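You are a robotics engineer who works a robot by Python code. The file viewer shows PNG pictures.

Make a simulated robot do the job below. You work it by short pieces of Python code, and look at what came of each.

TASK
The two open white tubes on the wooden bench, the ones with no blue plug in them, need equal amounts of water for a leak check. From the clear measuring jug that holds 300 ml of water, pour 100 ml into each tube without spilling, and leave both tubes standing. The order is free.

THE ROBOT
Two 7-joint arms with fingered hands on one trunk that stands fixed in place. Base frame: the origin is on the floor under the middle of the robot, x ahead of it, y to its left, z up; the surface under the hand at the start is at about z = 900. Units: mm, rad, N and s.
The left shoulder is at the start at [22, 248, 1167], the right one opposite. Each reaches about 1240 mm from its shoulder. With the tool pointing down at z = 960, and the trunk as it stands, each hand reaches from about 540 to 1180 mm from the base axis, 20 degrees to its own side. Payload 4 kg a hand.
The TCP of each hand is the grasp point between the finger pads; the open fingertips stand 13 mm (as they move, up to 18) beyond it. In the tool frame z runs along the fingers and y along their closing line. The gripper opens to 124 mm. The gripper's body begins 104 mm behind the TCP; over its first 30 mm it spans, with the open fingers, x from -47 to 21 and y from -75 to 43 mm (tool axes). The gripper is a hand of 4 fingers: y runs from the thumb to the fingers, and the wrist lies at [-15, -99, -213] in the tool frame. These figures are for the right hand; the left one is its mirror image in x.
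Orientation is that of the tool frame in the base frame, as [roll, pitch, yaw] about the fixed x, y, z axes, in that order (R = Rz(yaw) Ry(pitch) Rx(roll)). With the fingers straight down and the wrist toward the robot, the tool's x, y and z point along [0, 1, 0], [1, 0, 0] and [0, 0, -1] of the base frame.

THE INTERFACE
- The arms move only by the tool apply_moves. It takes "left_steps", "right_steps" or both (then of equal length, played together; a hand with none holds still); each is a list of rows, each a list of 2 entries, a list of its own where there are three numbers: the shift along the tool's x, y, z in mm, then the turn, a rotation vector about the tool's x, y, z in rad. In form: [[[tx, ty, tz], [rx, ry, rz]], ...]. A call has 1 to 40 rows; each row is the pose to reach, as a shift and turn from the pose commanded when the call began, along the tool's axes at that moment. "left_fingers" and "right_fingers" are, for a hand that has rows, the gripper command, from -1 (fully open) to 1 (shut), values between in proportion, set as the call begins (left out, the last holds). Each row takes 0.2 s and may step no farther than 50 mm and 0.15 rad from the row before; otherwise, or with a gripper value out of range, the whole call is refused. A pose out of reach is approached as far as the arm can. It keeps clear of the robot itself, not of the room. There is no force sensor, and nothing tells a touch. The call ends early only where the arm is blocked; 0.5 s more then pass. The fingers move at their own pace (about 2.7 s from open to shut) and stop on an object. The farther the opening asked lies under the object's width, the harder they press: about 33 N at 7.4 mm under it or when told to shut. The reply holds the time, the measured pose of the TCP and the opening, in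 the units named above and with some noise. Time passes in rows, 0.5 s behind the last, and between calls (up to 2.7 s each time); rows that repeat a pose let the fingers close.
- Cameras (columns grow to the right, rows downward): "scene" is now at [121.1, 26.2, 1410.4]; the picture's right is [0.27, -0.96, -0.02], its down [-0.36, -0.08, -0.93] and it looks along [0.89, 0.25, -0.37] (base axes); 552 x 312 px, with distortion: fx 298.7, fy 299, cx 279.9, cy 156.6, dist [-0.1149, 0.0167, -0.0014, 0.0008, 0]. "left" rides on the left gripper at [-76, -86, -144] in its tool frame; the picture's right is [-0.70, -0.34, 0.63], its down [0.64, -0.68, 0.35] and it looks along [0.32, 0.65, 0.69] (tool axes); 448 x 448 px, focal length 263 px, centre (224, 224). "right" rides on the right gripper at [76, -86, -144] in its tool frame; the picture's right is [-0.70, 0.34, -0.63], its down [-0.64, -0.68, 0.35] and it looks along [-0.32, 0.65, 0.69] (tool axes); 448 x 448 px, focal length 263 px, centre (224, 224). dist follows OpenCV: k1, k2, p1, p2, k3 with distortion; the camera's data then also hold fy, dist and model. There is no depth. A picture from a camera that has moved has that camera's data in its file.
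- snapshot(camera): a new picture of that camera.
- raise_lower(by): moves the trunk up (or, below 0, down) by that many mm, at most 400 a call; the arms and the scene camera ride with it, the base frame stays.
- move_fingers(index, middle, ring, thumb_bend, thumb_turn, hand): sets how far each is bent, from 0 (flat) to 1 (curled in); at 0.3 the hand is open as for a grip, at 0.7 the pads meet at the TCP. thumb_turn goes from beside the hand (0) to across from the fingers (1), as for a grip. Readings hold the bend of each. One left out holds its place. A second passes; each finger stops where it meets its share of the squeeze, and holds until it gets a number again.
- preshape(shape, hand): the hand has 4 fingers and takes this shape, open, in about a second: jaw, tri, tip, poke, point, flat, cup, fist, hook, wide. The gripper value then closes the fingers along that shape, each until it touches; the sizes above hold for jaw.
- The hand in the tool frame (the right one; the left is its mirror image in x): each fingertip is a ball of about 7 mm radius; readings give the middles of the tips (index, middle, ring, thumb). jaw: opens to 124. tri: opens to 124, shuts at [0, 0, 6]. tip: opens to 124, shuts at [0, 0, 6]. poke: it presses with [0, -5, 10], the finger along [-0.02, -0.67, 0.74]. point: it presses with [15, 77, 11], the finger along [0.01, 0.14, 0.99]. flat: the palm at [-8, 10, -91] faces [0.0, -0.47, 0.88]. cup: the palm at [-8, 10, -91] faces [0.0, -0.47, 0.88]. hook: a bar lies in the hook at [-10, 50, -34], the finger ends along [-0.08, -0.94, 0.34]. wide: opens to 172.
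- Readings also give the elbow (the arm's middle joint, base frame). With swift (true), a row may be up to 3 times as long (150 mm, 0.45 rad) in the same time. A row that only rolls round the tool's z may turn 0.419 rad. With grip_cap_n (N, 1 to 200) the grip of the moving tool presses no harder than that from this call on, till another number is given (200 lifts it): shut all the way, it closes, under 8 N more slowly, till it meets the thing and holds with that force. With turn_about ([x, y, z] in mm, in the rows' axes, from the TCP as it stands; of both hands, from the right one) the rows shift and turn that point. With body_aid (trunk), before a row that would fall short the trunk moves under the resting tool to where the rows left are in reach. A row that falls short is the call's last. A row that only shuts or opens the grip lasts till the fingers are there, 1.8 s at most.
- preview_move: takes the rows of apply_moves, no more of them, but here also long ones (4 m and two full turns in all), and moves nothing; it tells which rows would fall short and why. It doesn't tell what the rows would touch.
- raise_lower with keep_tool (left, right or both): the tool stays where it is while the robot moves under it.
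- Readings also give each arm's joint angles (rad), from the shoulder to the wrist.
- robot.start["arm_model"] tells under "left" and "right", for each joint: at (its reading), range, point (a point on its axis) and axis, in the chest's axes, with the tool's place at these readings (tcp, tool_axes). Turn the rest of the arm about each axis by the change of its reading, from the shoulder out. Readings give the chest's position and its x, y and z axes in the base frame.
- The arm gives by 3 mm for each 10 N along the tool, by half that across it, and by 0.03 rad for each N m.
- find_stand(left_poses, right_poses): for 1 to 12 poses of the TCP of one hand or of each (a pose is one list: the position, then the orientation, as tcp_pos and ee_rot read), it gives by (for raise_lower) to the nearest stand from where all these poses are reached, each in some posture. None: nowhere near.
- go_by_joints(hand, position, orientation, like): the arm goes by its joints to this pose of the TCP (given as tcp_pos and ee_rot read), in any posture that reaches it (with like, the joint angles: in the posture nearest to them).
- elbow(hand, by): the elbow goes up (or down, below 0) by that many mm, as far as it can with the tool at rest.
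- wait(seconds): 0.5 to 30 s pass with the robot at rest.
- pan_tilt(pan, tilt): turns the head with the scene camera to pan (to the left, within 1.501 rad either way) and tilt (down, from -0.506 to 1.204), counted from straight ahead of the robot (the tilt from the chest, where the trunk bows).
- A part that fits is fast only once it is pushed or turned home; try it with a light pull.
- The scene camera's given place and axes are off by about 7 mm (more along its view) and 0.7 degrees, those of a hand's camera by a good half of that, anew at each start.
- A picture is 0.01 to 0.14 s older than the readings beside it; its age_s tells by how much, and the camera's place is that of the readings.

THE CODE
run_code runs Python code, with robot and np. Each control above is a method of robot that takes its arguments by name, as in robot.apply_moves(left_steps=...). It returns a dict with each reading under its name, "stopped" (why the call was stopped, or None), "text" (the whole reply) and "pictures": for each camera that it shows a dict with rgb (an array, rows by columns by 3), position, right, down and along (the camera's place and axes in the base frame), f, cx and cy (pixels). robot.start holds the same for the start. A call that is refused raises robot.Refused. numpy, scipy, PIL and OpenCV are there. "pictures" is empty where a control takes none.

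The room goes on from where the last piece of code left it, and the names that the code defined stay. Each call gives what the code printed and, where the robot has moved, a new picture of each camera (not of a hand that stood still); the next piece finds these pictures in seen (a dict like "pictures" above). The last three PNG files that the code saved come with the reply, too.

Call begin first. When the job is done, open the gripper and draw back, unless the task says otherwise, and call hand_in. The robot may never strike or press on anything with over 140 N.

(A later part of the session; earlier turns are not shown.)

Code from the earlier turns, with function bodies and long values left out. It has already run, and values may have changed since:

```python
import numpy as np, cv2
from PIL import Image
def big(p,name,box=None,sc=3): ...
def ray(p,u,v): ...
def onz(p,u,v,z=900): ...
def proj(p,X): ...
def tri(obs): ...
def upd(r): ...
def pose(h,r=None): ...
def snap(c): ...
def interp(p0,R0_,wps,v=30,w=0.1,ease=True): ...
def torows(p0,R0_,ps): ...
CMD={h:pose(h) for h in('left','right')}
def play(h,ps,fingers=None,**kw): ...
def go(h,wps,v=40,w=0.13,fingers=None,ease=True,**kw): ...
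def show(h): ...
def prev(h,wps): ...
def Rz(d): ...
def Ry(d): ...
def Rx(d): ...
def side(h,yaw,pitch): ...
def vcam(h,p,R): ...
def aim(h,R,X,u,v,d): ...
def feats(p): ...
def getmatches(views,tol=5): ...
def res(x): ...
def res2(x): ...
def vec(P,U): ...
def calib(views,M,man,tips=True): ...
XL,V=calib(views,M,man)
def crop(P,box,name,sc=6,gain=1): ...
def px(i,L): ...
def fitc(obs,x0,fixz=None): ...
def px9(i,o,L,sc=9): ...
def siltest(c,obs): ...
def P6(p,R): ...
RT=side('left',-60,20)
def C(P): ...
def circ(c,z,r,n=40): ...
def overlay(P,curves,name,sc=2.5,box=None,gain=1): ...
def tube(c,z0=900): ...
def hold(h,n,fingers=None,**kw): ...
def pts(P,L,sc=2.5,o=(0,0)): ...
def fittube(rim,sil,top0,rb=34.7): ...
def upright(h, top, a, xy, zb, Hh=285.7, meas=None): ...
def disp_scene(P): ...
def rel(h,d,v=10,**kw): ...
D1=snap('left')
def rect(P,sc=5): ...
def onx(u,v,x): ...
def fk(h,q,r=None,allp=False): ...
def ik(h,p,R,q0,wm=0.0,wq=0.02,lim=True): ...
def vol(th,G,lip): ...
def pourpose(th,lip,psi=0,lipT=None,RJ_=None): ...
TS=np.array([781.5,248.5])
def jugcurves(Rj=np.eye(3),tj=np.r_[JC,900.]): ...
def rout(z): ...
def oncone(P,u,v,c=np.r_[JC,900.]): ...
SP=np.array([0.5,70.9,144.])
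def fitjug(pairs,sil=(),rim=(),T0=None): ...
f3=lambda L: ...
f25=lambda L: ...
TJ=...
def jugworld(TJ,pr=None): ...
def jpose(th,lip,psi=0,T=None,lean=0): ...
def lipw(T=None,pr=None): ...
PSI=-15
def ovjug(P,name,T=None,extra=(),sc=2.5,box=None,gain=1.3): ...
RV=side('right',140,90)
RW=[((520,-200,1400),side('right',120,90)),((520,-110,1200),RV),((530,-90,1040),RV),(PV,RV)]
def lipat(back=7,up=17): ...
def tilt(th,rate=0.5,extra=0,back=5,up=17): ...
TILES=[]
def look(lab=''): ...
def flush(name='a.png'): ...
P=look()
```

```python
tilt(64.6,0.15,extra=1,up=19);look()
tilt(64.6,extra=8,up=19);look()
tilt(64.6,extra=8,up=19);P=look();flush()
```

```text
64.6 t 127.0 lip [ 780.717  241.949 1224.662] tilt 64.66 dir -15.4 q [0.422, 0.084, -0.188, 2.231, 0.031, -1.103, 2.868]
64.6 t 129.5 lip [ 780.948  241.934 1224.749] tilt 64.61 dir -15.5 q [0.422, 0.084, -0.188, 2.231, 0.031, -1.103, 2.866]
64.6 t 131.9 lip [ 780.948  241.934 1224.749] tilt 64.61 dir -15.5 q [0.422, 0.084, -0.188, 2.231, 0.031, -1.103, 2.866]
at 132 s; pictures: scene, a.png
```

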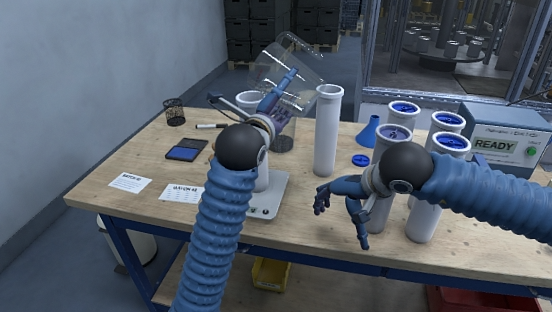

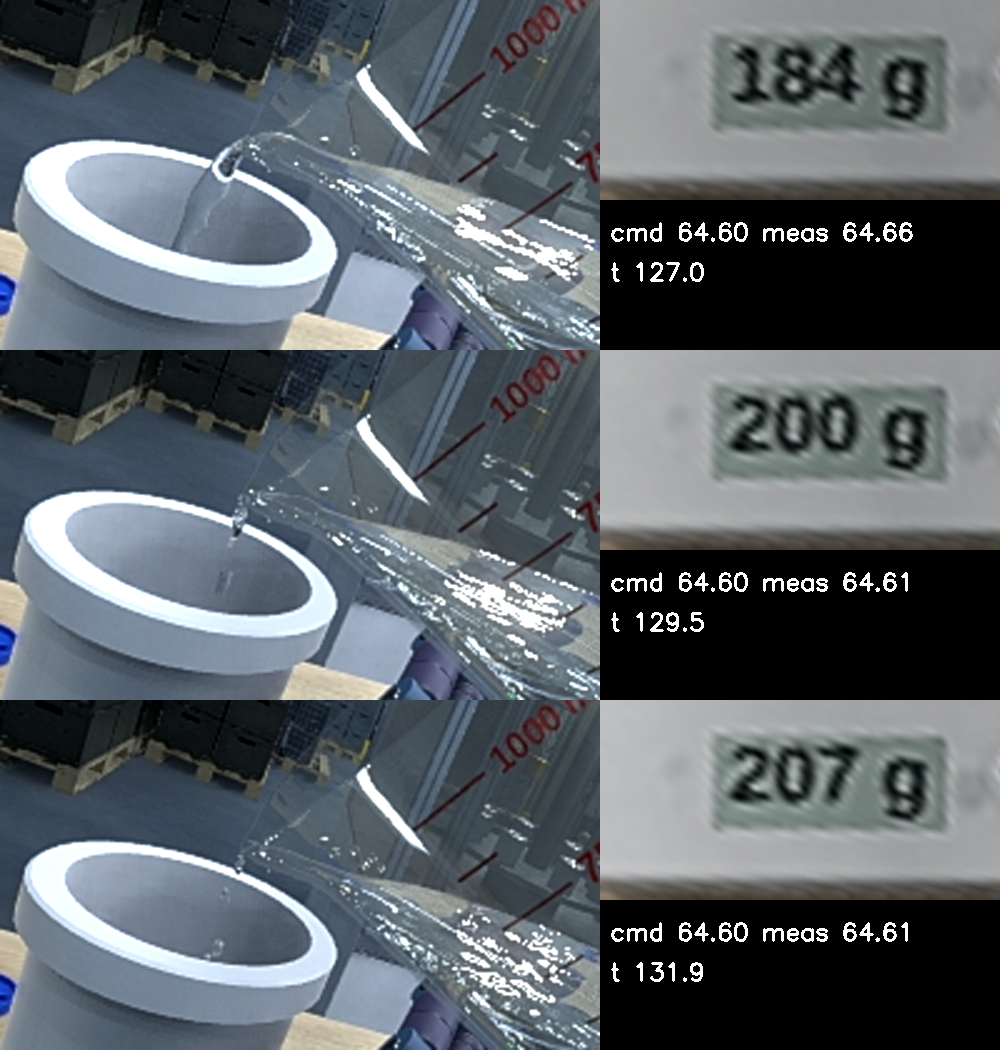

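```python
look('start')
tilt(64.6,extra=8,up=19);look();flush()
```

```text
64.6 t 131.9 lip [ 780.948  241.934 1224.749] tilt 64.61 dir -15.5 q [0.422, 0.084, -0.188, 2.231, 0.031, -1.103, 2.866]
64.6 t 137.7 lip [ 780.948  241.934 1224.749] tilt 64.61 dir -15.5 q [0.422, 0.084, -0.188, 2.231, 0.031, -1.103, 2.866]
at 138 s; pictures: scene, a.png
```

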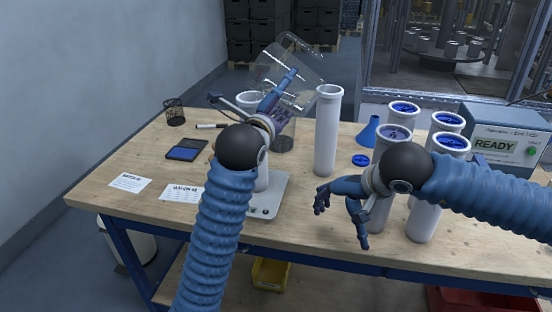

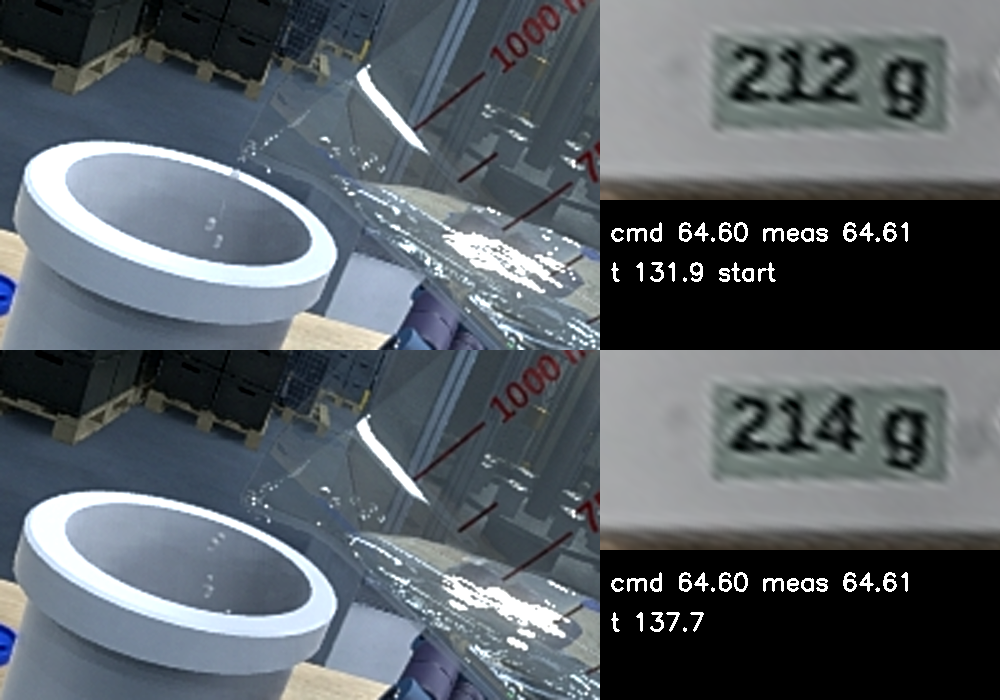

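```python
look('start')
tilt(64.72,extra=3,up=19);look();flush()
```

```text
64.6 t 137.7 lip [ 780.948  241.934 1224.749] tilt 64.61 dir -15.5 q [0.422, 0.084, -0.188, 2.231, 0.031, -1.103, 2.866]
64.72 t 142.5 lip [ 780.948  241.934 1224.749] tilt 64.61 dir -15.5 q [0.422, 0.084, -0.188, 2.231, 0.031, -1.103, 2.866]
at 143 s; pictures: scene, a.png
```

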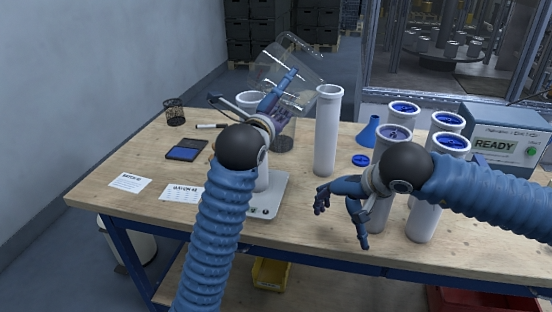

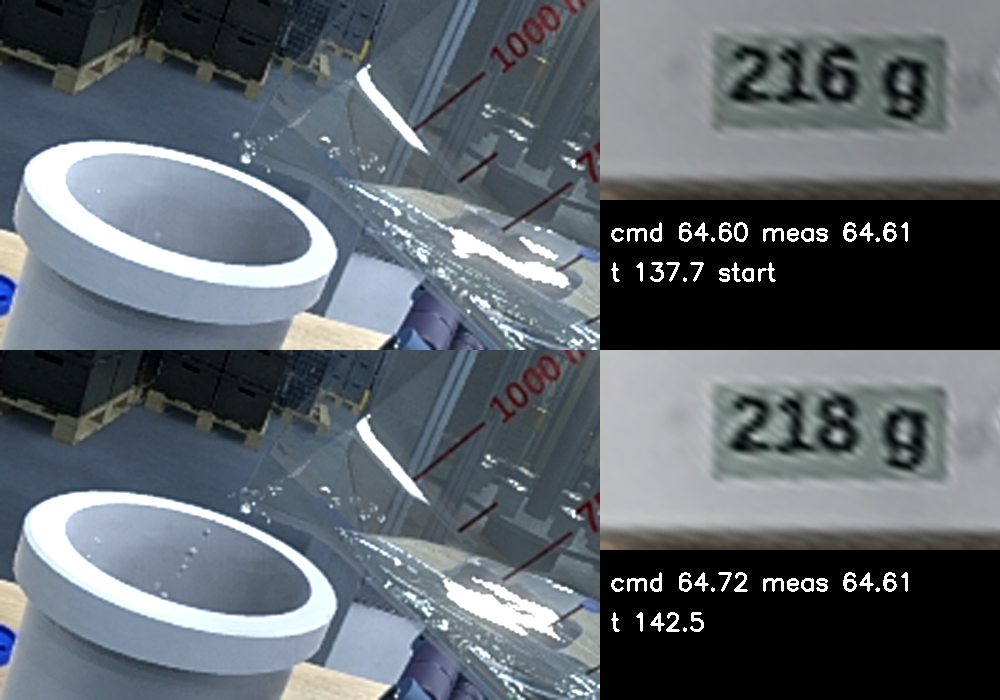

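```python
look('start')
tilt(60,0.5,extra=8,up=23);look();flush()
```

```text
64.72 t 142.5 lip [ 780.948  241.934 1224.749] tilt 64.61 dir -15.5 q [0.422, 0.084, -0.188, 2.231, 0.031, -1.103, 2.866]
60 t 146.5 lip [ 780.347  242.085 1229.369] tilt 60.05 dir -15.4 q [0.415, 0.113, -0.206, 2.229, 0.021, -1.077, 2.824]
at 147 s; pictures: scene, left, a.png
```

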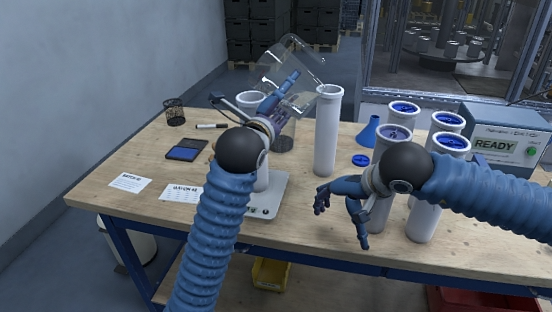

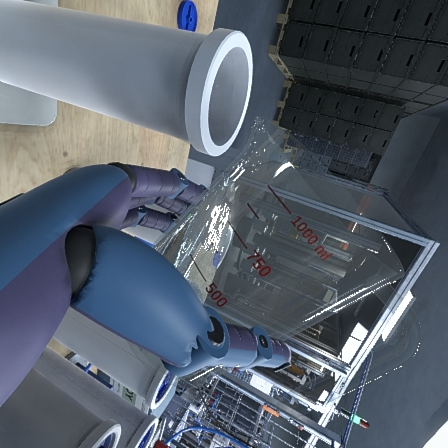

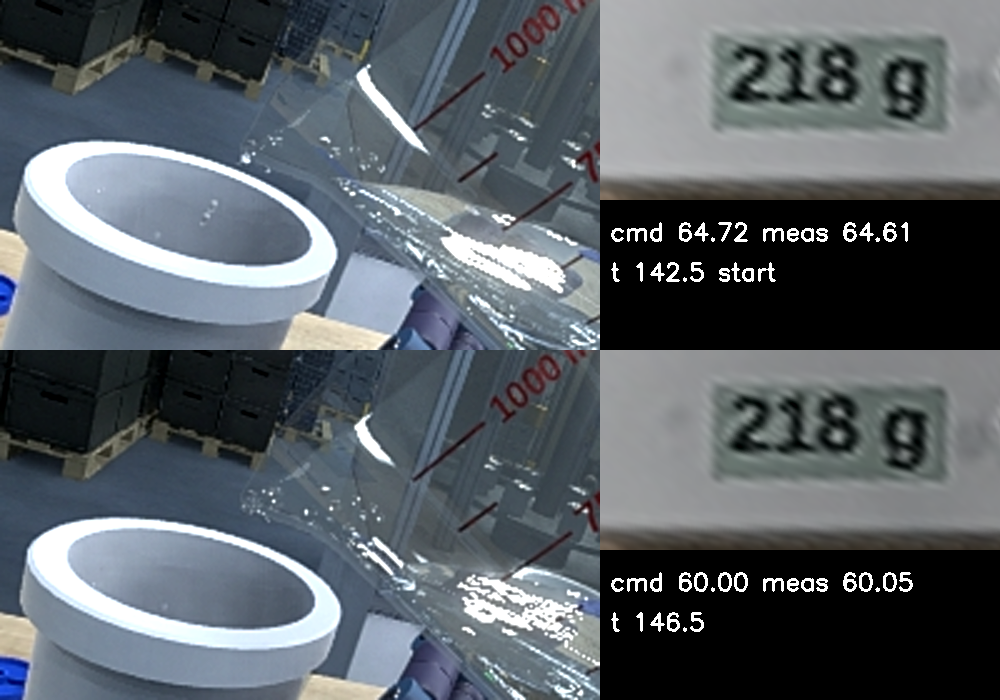

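```python
tilt(64,0.4,extra=2,up=19)
tilt(64.85,0.12,extra=6,up=19);look()
tilt(62,0.4,extra=6,up=21);look();flush()
```

```text
64.85 t 152.0 lip [ 778.676  241.634 1225.871] tilt 64.52 dir -15.3 q [0.421, 0.082, -0.187, 2.231, 0.031, -1.094, 2.862]
62 t 154.9 lip [ 780.499  240.75  1227.457] tilt 61.82 dir -15.3 q [0.417, 0.099, -0.197, 2.229, 0.024, -1.082, 2.836]
at 155 s; pictures: scene, a.png
```

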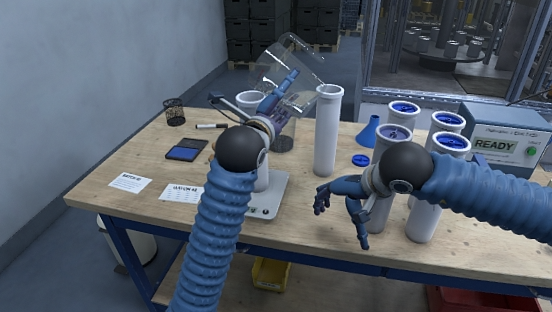

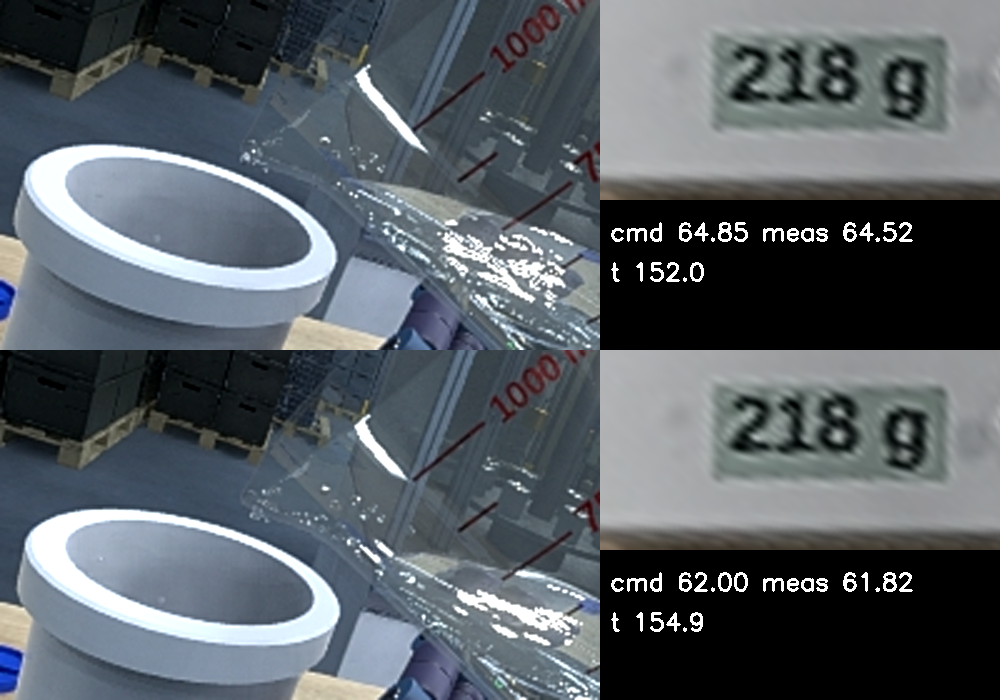

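```python
tilt(64.4,0.4,extra=2,up=19)
tilt(65.3,0.15,extra=3,up=19);look()
tilt(62,0.4,extra=6,up=21);look();flush()
```

```text
65.3 t 158.8 lip [ 779.821  240.672 1225.906] tilt 65.21 dir -15.1 q [0.421, 0.075, -0.187, 2.231, 0.03, -1.098, 2.868]
62 t 162.5 lip [ 779.997  241.885 1228.113] tilt 61.97 dir -15.5 q [0.421, 0.101, -0.201, 2.231, 0.024, -1.093, 2.843]
at 163 s; pictures: scene, a.png
```

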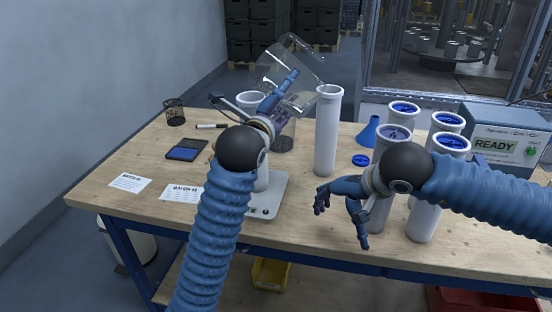

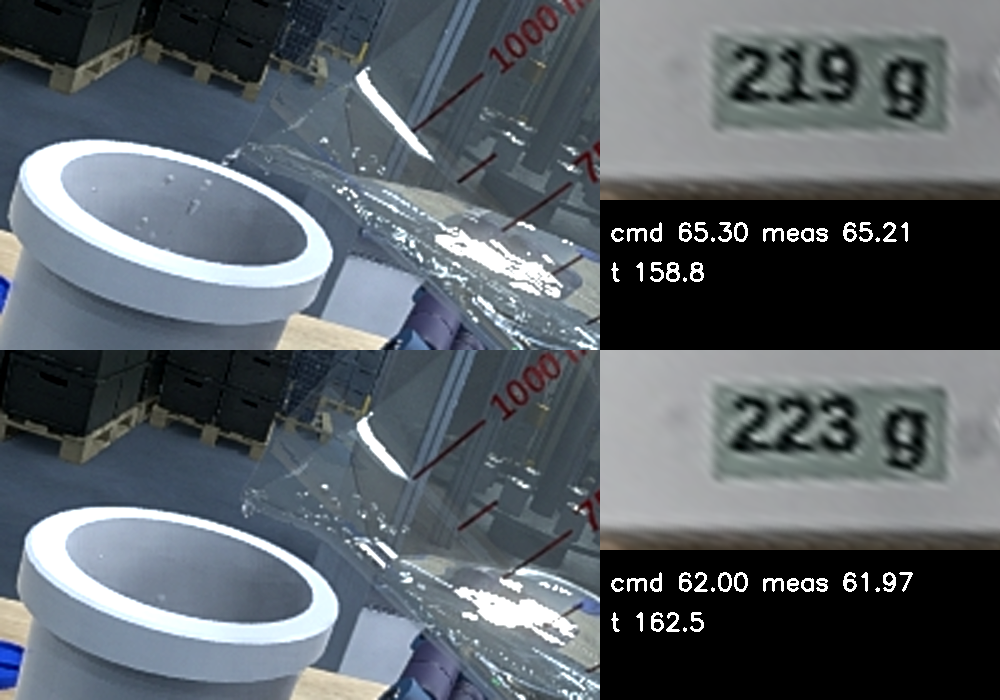

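```python
tilt(52,0.8,extra=4,up=36);look()
go('left',[jpose(35,lipat(65,80),PSI),jpose(0,[730,150,1330],PSI)],v=15,w=0.05)
upd(robot.wait(seconds=1))
Image.fromarray(rect(snap('right'))).save('a.png');TILES.clear()
RPARK=((500,-260,1290),RV)
go('right',[RW[2],RW[1],RPARK],v=35)
P=snap('left');ovjug(P,'b.png',sc=2)
```

```text
52 t 166.0 lip [ 779.199  242.856 1241.555] tilt 52.33 dir -15.1 q [0.421, 0.169, -0.237, 2.225, 0.003, -1.052, 2.761]
left t 172.8 p [ 698.8   73.9 1253.3] err [-1.479 -1.573  2.062] rot err [ 0.005 -0.001  0.002] w 117.2 q [0.552, 0.468, -0.531, 2.293, -0.159, -1.054, 2.316] elb [285.1, 464.9, 905.7]
right t 178.9 p [ 499.9 -258.1 1291.3] err [-0.1  1.9  1.3] rot err [-0.003  0.     0.001] w 123.8 q [1.515, 1.194, -0.977, 2.267, -1.389, 1.365, -2.894] elb [231.0, -722.2, 1303.0]
at 179 s; pictures: scene, right, left, a.png, b.png
```

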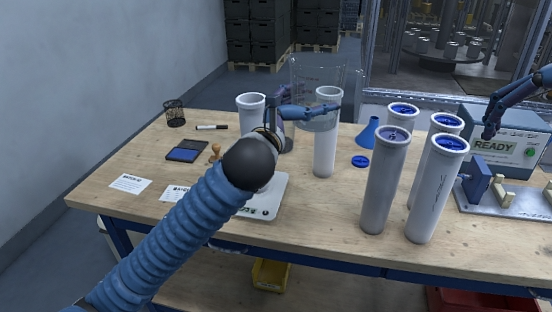

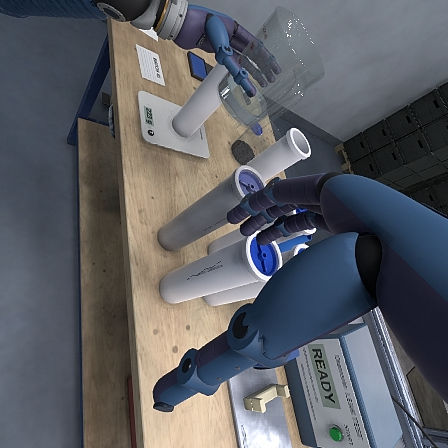

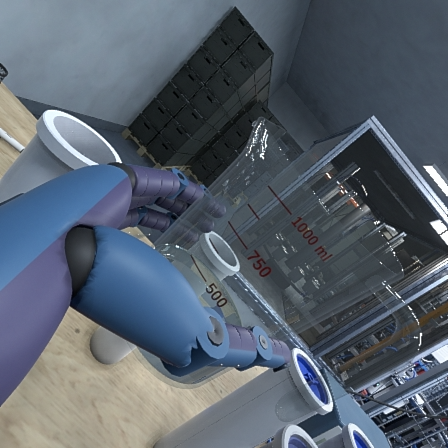

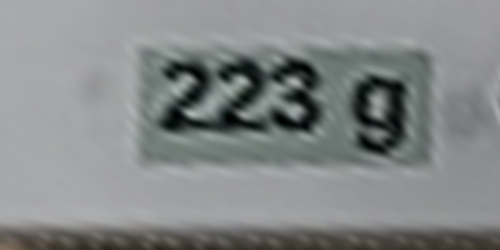

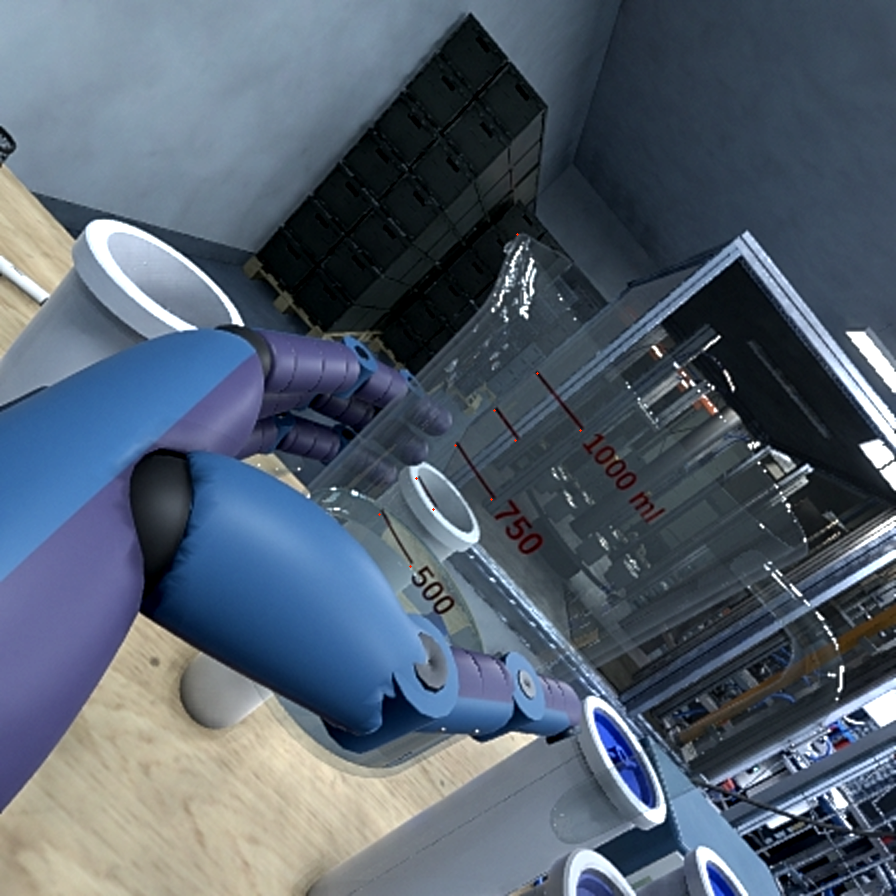

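```python
print('edge',[onz(C(D1),a/2.5,b/2.5,900) for a,b in [(600,682),(1000,680)]],[onz(V[4],a/2.5,b/2.5,900) for a,b in [(700,850),(1000,885)]])
JC2=np.array([728,56.])
def jstand(xy,z,psi=0,T=None): return jpose(0,np.r_[xy,z]+Rz(psi)@SP,psi,T)
print(jstand(JC2,900))
go('left',[jstand([724,68],1000),jstand(JC2,912)],v=18,w=0.04)
hold('left',2)
print(jugworld(TJ))
P=snap('left');overlay(P,jugcurves(*jugworld(TJ)),'a.png',gain=1.3,sc=2);big(snap('scene'),'b.png',(260,150,400,290),7)
```

```text
edge [array([601.405, 381.853, 900.   ]), array([599.051, 181.44 , 900.   ])] [array([603.288,  87.516, 900.   ]), array([605.111, -67.7  , 900.   ])]
(array([719.081,  47.22 , 965.238]), array([[ 0.078,  0.531,  0.844],
       [-0.03 ,  0.847, -0.531],
       [-0.996,  0.016,  0.082]]))
left t 184.8 p [716.9  46.4 979.5] err [-2.181 -0.82   2.262] rot err [-0.001  0.004 -0.   ] w 117.1 q [0.175, 0.258, -0.588, 1.99, -0.953, -0.826, 2.702] elb [129.5, 360.1, 794.0]
w 117.1 bend [0.29, 0.3, 0.31, 0.28, 1.0] tips [[-6.9, 71.1, 3.9], [9.9, 68.4, 5.2], [25.8, 68.4, 1.7], [0.9, -46.9, 5.5]] t 185.3
(array([[ 1.   ,  0.   ,  0.004],
       [-0.   ,  1.   ,  0.001],
       [-0.004, -0.001,  1.   ]]), array([725.458,  54.894, 913.815]))
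at 185 s; pictures: scene, left, a.png, b.png
```

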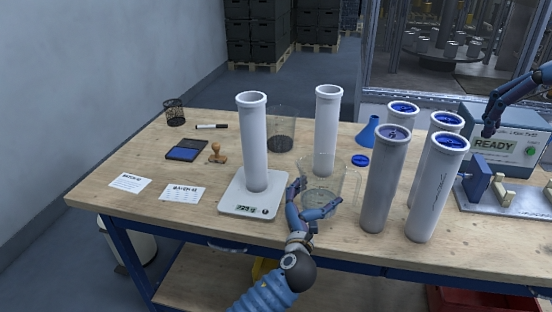

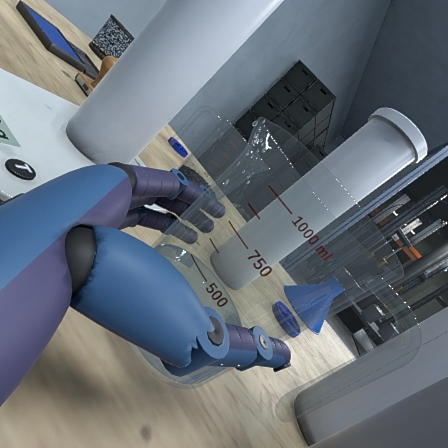

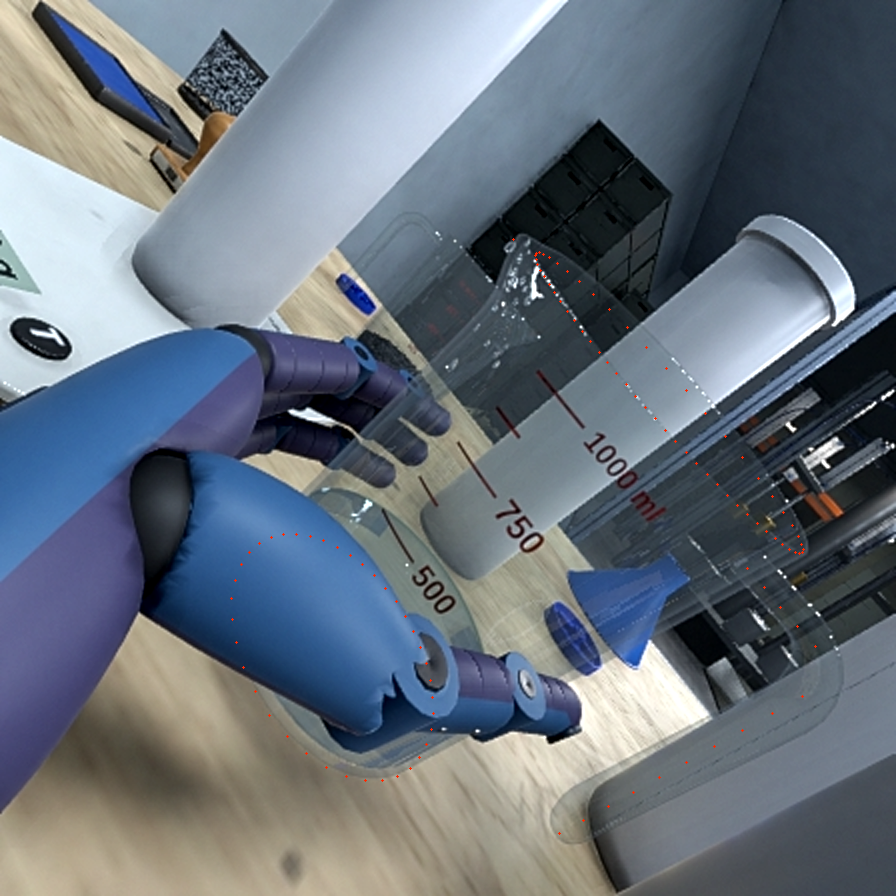

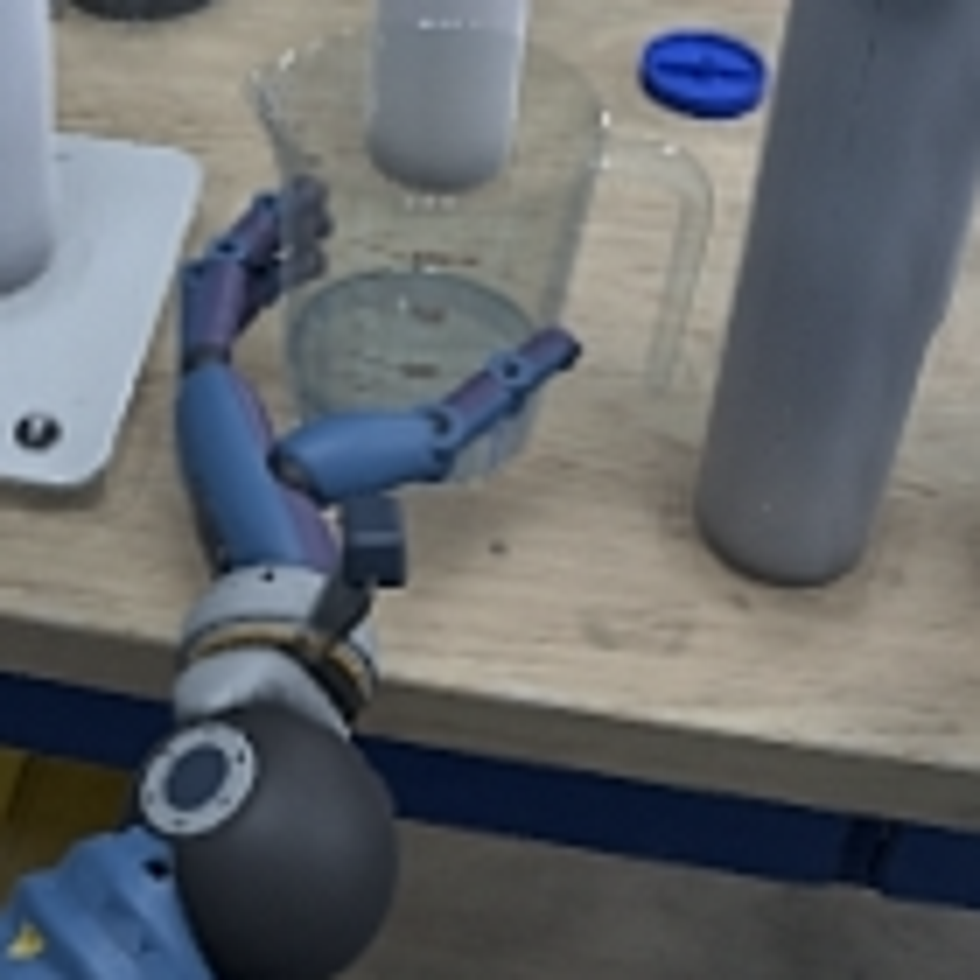

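```python
for dz in (-9,-3,-2.5):
    rel('left',[0,0,dz],4);play('left',[CMD['left']]);show('left');print(jugworld(TJ)[1])
P=snap('left');ovjug(P,'a.png',sc=2)
```

```text
left t 186.8 p [717.   44.9 971.4] err [-2.081 -2.32   3.162] rot err [-0.001  0.004 -0.   ] w 117.1 q [0.166, 0.255, -0.586, 1.976, -0.972, -0.812, 2.719] elb [122.4, 357.2, 795.0]
[725.658  53.594 906.115]
left t 188.1 p [718.3  46.1 966.5] err [-0.781 -1.12   1.262] rot err [ 0.     0.002 -0.   ] w 117.1 q [0.162, 0.251, -0.585, 1.97, -0.981, -0.806, 2.726] elb [122.8, 357.7, 790.8]
[727.07   54.898 901.244]
left t 188.9 p [717.3  44.1 964.7] err [-1.781 -3.12   1.962] rot err [ 0.002 -0.001  0.001] w 117.1 q [0.159, 0.251, -0.583, 1.967, -0.99, -0.801, 2.733] elb [119.2, 358.0, 792.1]
[726.3    52.991 899.488]
at 189 s; pictures: scene, left, a.png
```

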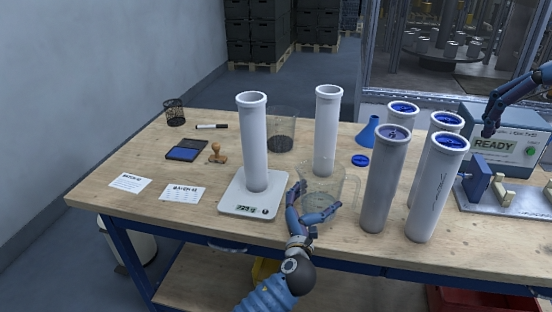

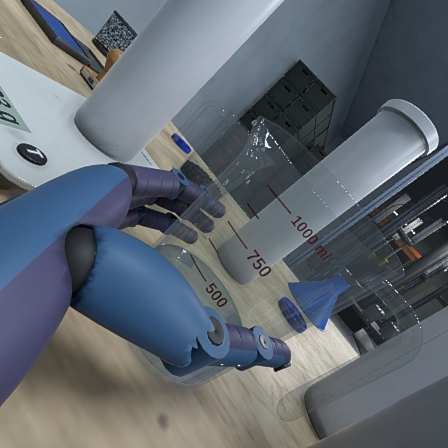

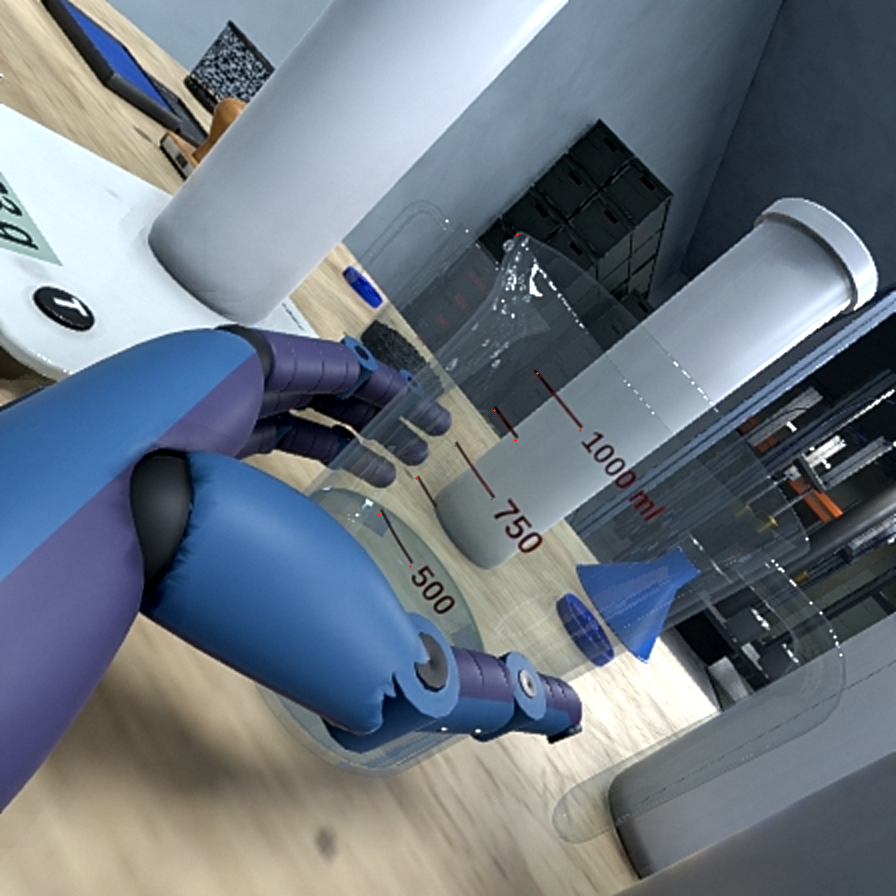

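```python
hold('left',4,-0.55);hold('left',6,-1)
P=snap('left');overlay(P,jugcurves(np.eye(3),np.array([726.3,53.5,900])),'a.png',gain=1.3,sc=2)
pJ,RJ2=CMD['left']
zt=RJ2[:,2].copy();zt[2]=0
go('left',[(pJ-zt*30+[0,0,6],RJ2),(pJ-zt*115+[0,0,25],side('left',-31,5))],v=18,w=0.05)
H1=snap('left');overlay(H1,jugcurves(np.eye(3),np.array([726.3,53.5,900])),'b.png',gain=1.3,sc=2.5)
```

```text
w 131.3 bend [0.28, 0.28, 0.28, 0.36, 0.97] tips [[-8.7, 73.9, 1.8], [9.5, 74.3, 1.5], [26.4, 74.0, -2.2], [0.4, -74.5, -0.8]] t 190.9
w 170.9 bend [0.17, 0.19, 0.16, 0.43, 0.97] tips [[-8.0, 93.1, -10.9], [8.7, 92.7, -12.4], [26.1, 93.1, -17.3], [-0.3, -90.9, -15.7]] t 193.1
left t 195.8 p [621.9 106.6 991.4] err [-0.166 -1.638  3.662] rot err [ 0.001  0.001 -0.003] w 170.9 q [0.051, 0.417, -0.565, 2.272, -0.731, -1.021, 2.473] elb [62.3, 439.9, 810.5]
at 196 s; pictures: scene, left, a.png, b.png
```

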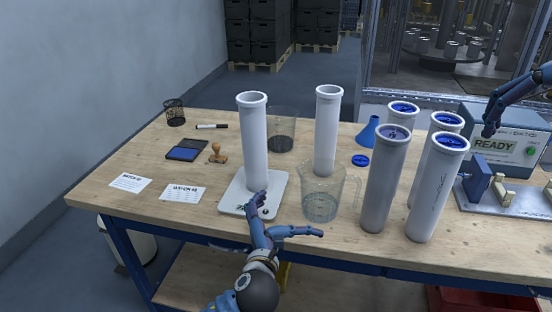

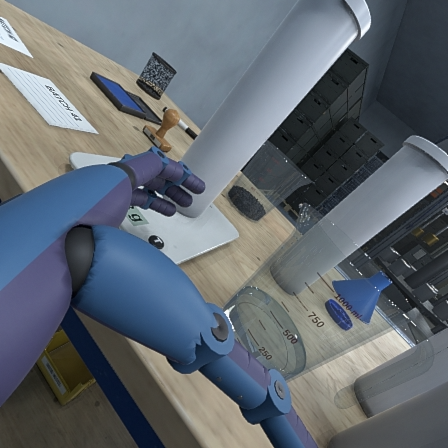

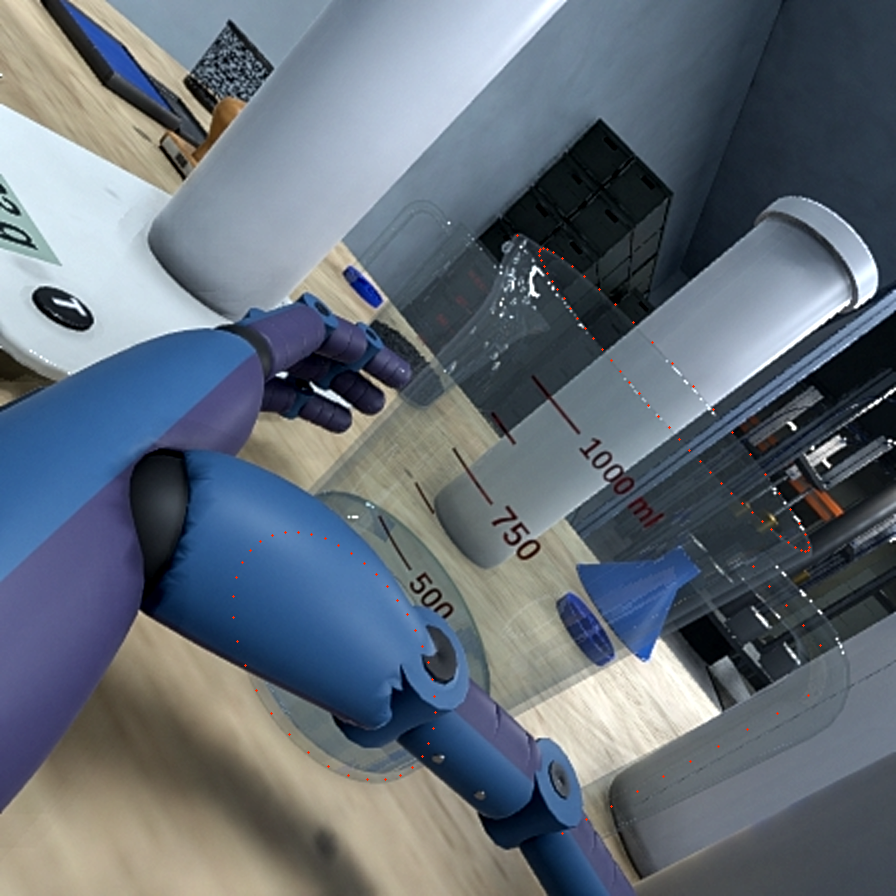

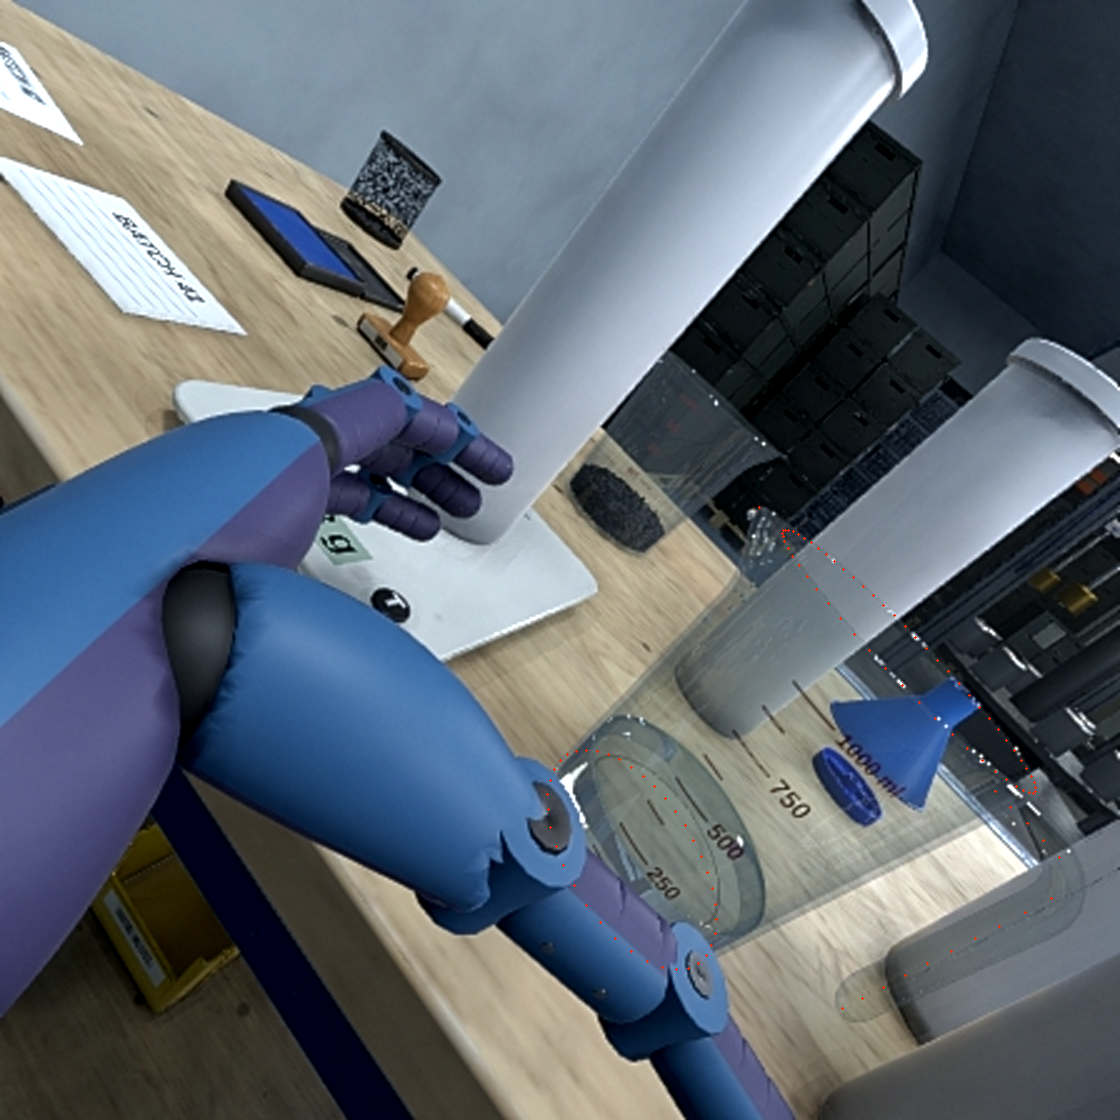

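```python
upd(robot.preshape(shape='jaw',hand='left'))
wps=[((625,170,1070),side('left',-45,15)),((660,340,1190),RT),((680,350,1310),RT)]
r=prev('left',wps)
assert 'every row is in reach' in r['text']
go('left',wps,v=35,fingers=-1)
r=upd(robot.raise_lower(by=-120));print(r['chest position'])
CMD['left']=pose('left');CMD['right']=pose('right')
def tubegrip(c,z0,R=RT):
    zh=R[:,2].copy();zh[2]=0;zh/=np.linalg.norm(zh)
    return np.r_[c,z0+242]-6*R[:,1]+3*zh
GS=tubegrip(TS,918.6)
go('left',[(GS-RT[:,2]*100,RT)],v=30)
P=snap('left');overlay(P,tube(TS,918.6),'a.png',sc=2)
```

```text
every row is in reach
left fingertips at the last pose, as now bent (base frame): [[744.0, 377.0, 1318.0], [741.0, 383.0, 1302.0], [740.0, 396.0, 1288.0], [620.0, 313.0, 1311.0]]
left t 202.1 p [ 681.5  346.9 1310.5] err [ 1.5 -3.1  0.5] rot err [-0.006  0.    -0.001] w 123.3 q [0.665, 1.3, -0.368, 2.162, 1.045, -0.735, 1.857] elb [132.6, 745.7, 1198.0]
[-15.1, 0.1, 1171.7]
left t 206.0 p [ 734.4  324.8 1191.3] err [ 3.581  0.518 -3.502] rot err [ 0.004  0.005 -0.001] w 123.3 q [0.738, 1.021, -0.253, 2.096, 0.988, -0.97, 1.705] elb [225.9, 683.8, 976.3]
at 206 s; pictures: scene, right, left, a.png
```

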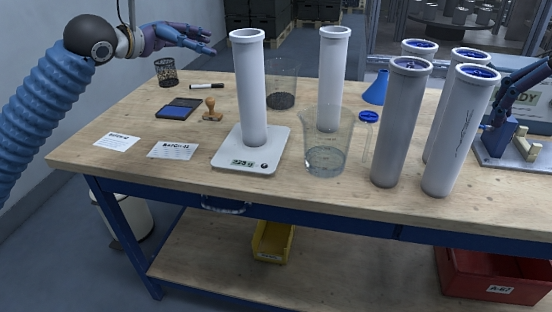

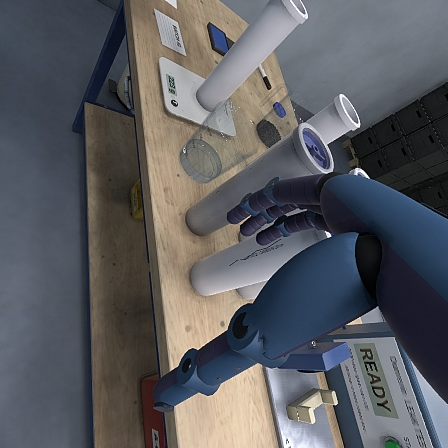

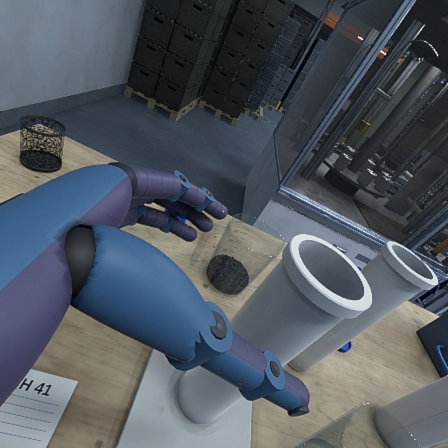

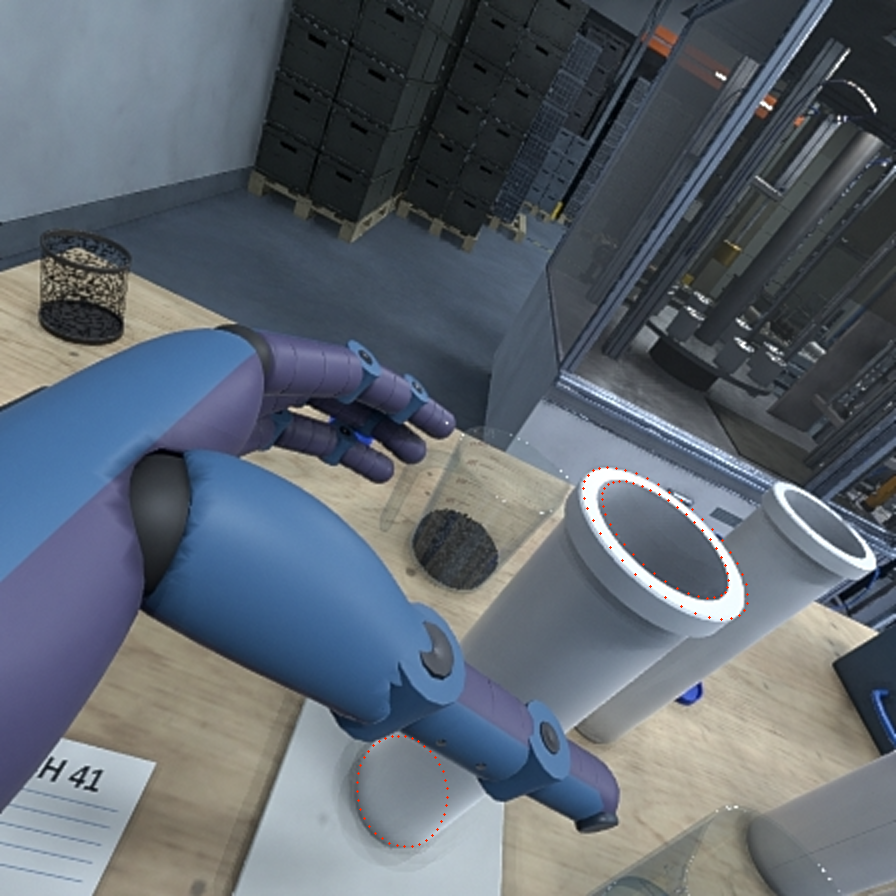

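```python
play('left',[CMD['left']]*2);show('left');CMD['left']=pose('left')
upd(robot.pan_tilt(pan=0.22,tilt=0.38))
go('left',[(GS,RT)],v=15)
P=snap('left');overlay(P,tube(TS,918.6),'a.png',sc=2.5)
```

```text
left t 207.3 p [ 733.1  322.9 1191.2] err [ 2.281 -1.382 -3.602] rot err [ 0.004  0.005 -0.001] w 123.3 q [0.738, 1.019, -0.253, 2.098, 0.986, -0.972, 1.707] elb [225.5, 684.5, 974.5]
left t 211.2 p [ 778.8  242.4 1161.2] err [ 0.996 -0.502  0.6  ] rot err [ 0.005 -0.003 -0.003] w 123.3 q [0.82, 0.836, -0.382, 2.058, 0.791, -1.026, 1.747] elb [294.6, 625.3, 934.9]
at 211 s; pictures: scene, left, a.png
```

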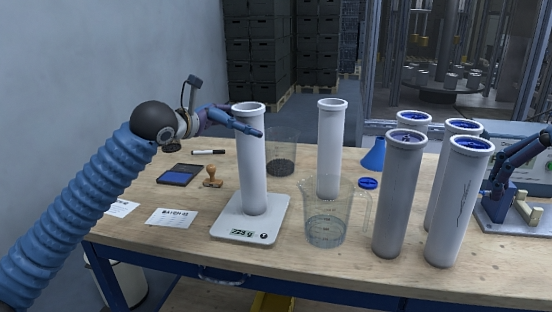

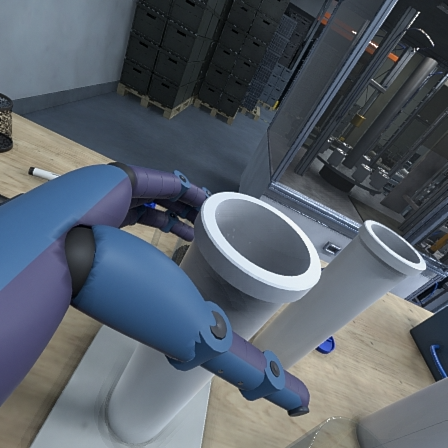

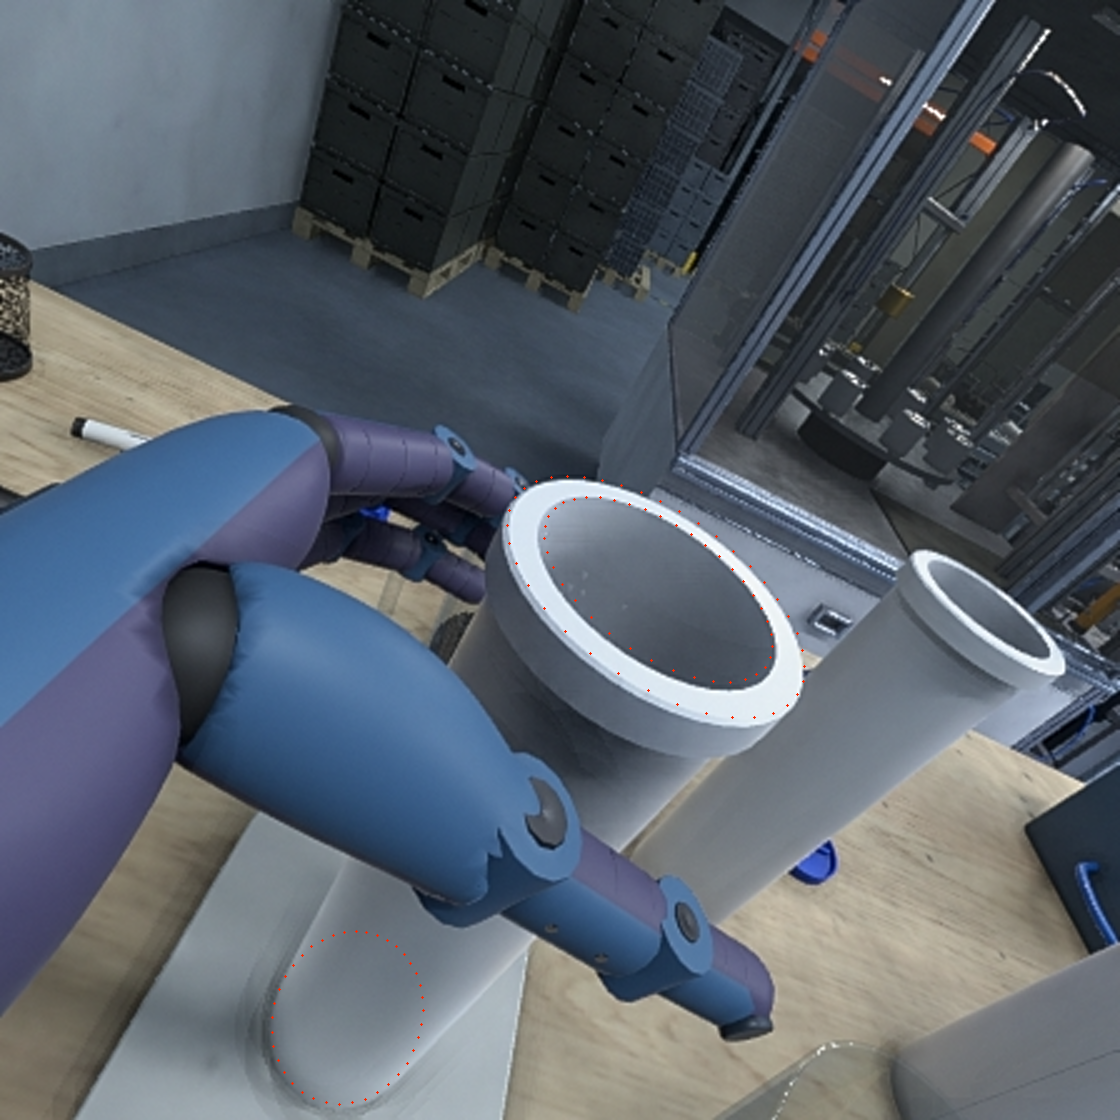

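```python
rel('left',-2*RT[:,1])
hold('left',3,-0.5)
hold('left',8,1,grip_cap_n=25)
P=snap('left');overlay(P,tube(TS,918.6),'a.png',sc=2)
rel('left',[0,0,20],6);hold('left',3)
I1=snap('left');big(I1,'b.png',sc=2.5)
```

```text
w 92.0 bend [0.4, 0.4, 0.4, 0.4, 0.99] tips [[-7.7, 52.8, 4.5], [9.8, 54.6, 4.1], [25.6, 54.2, 0.5], [0.8, -53.9, 4.2]] t 213.2
w 80.7 bend [0.47, 0.46, 0.46, 0.43, 1.0] tips [[-8.3, 42.5, 5.3], [8.0, 45.0, 4.9], [26.6, 44.3, -0.3], [0.7, -46.4, 5.9]] t 215.8
w 80.8 bend [0.47, 0.46, 0.47, 0.43, 1.0] tips [[-8.0, 43.0, 5.1], [8.0, 45.0, 4.9], [26.6, 44.3, -0.3], [1.4, -46.9, 6.1]] t 218.1
at 218 s; pictures: scene, left, a.png, b.png
```

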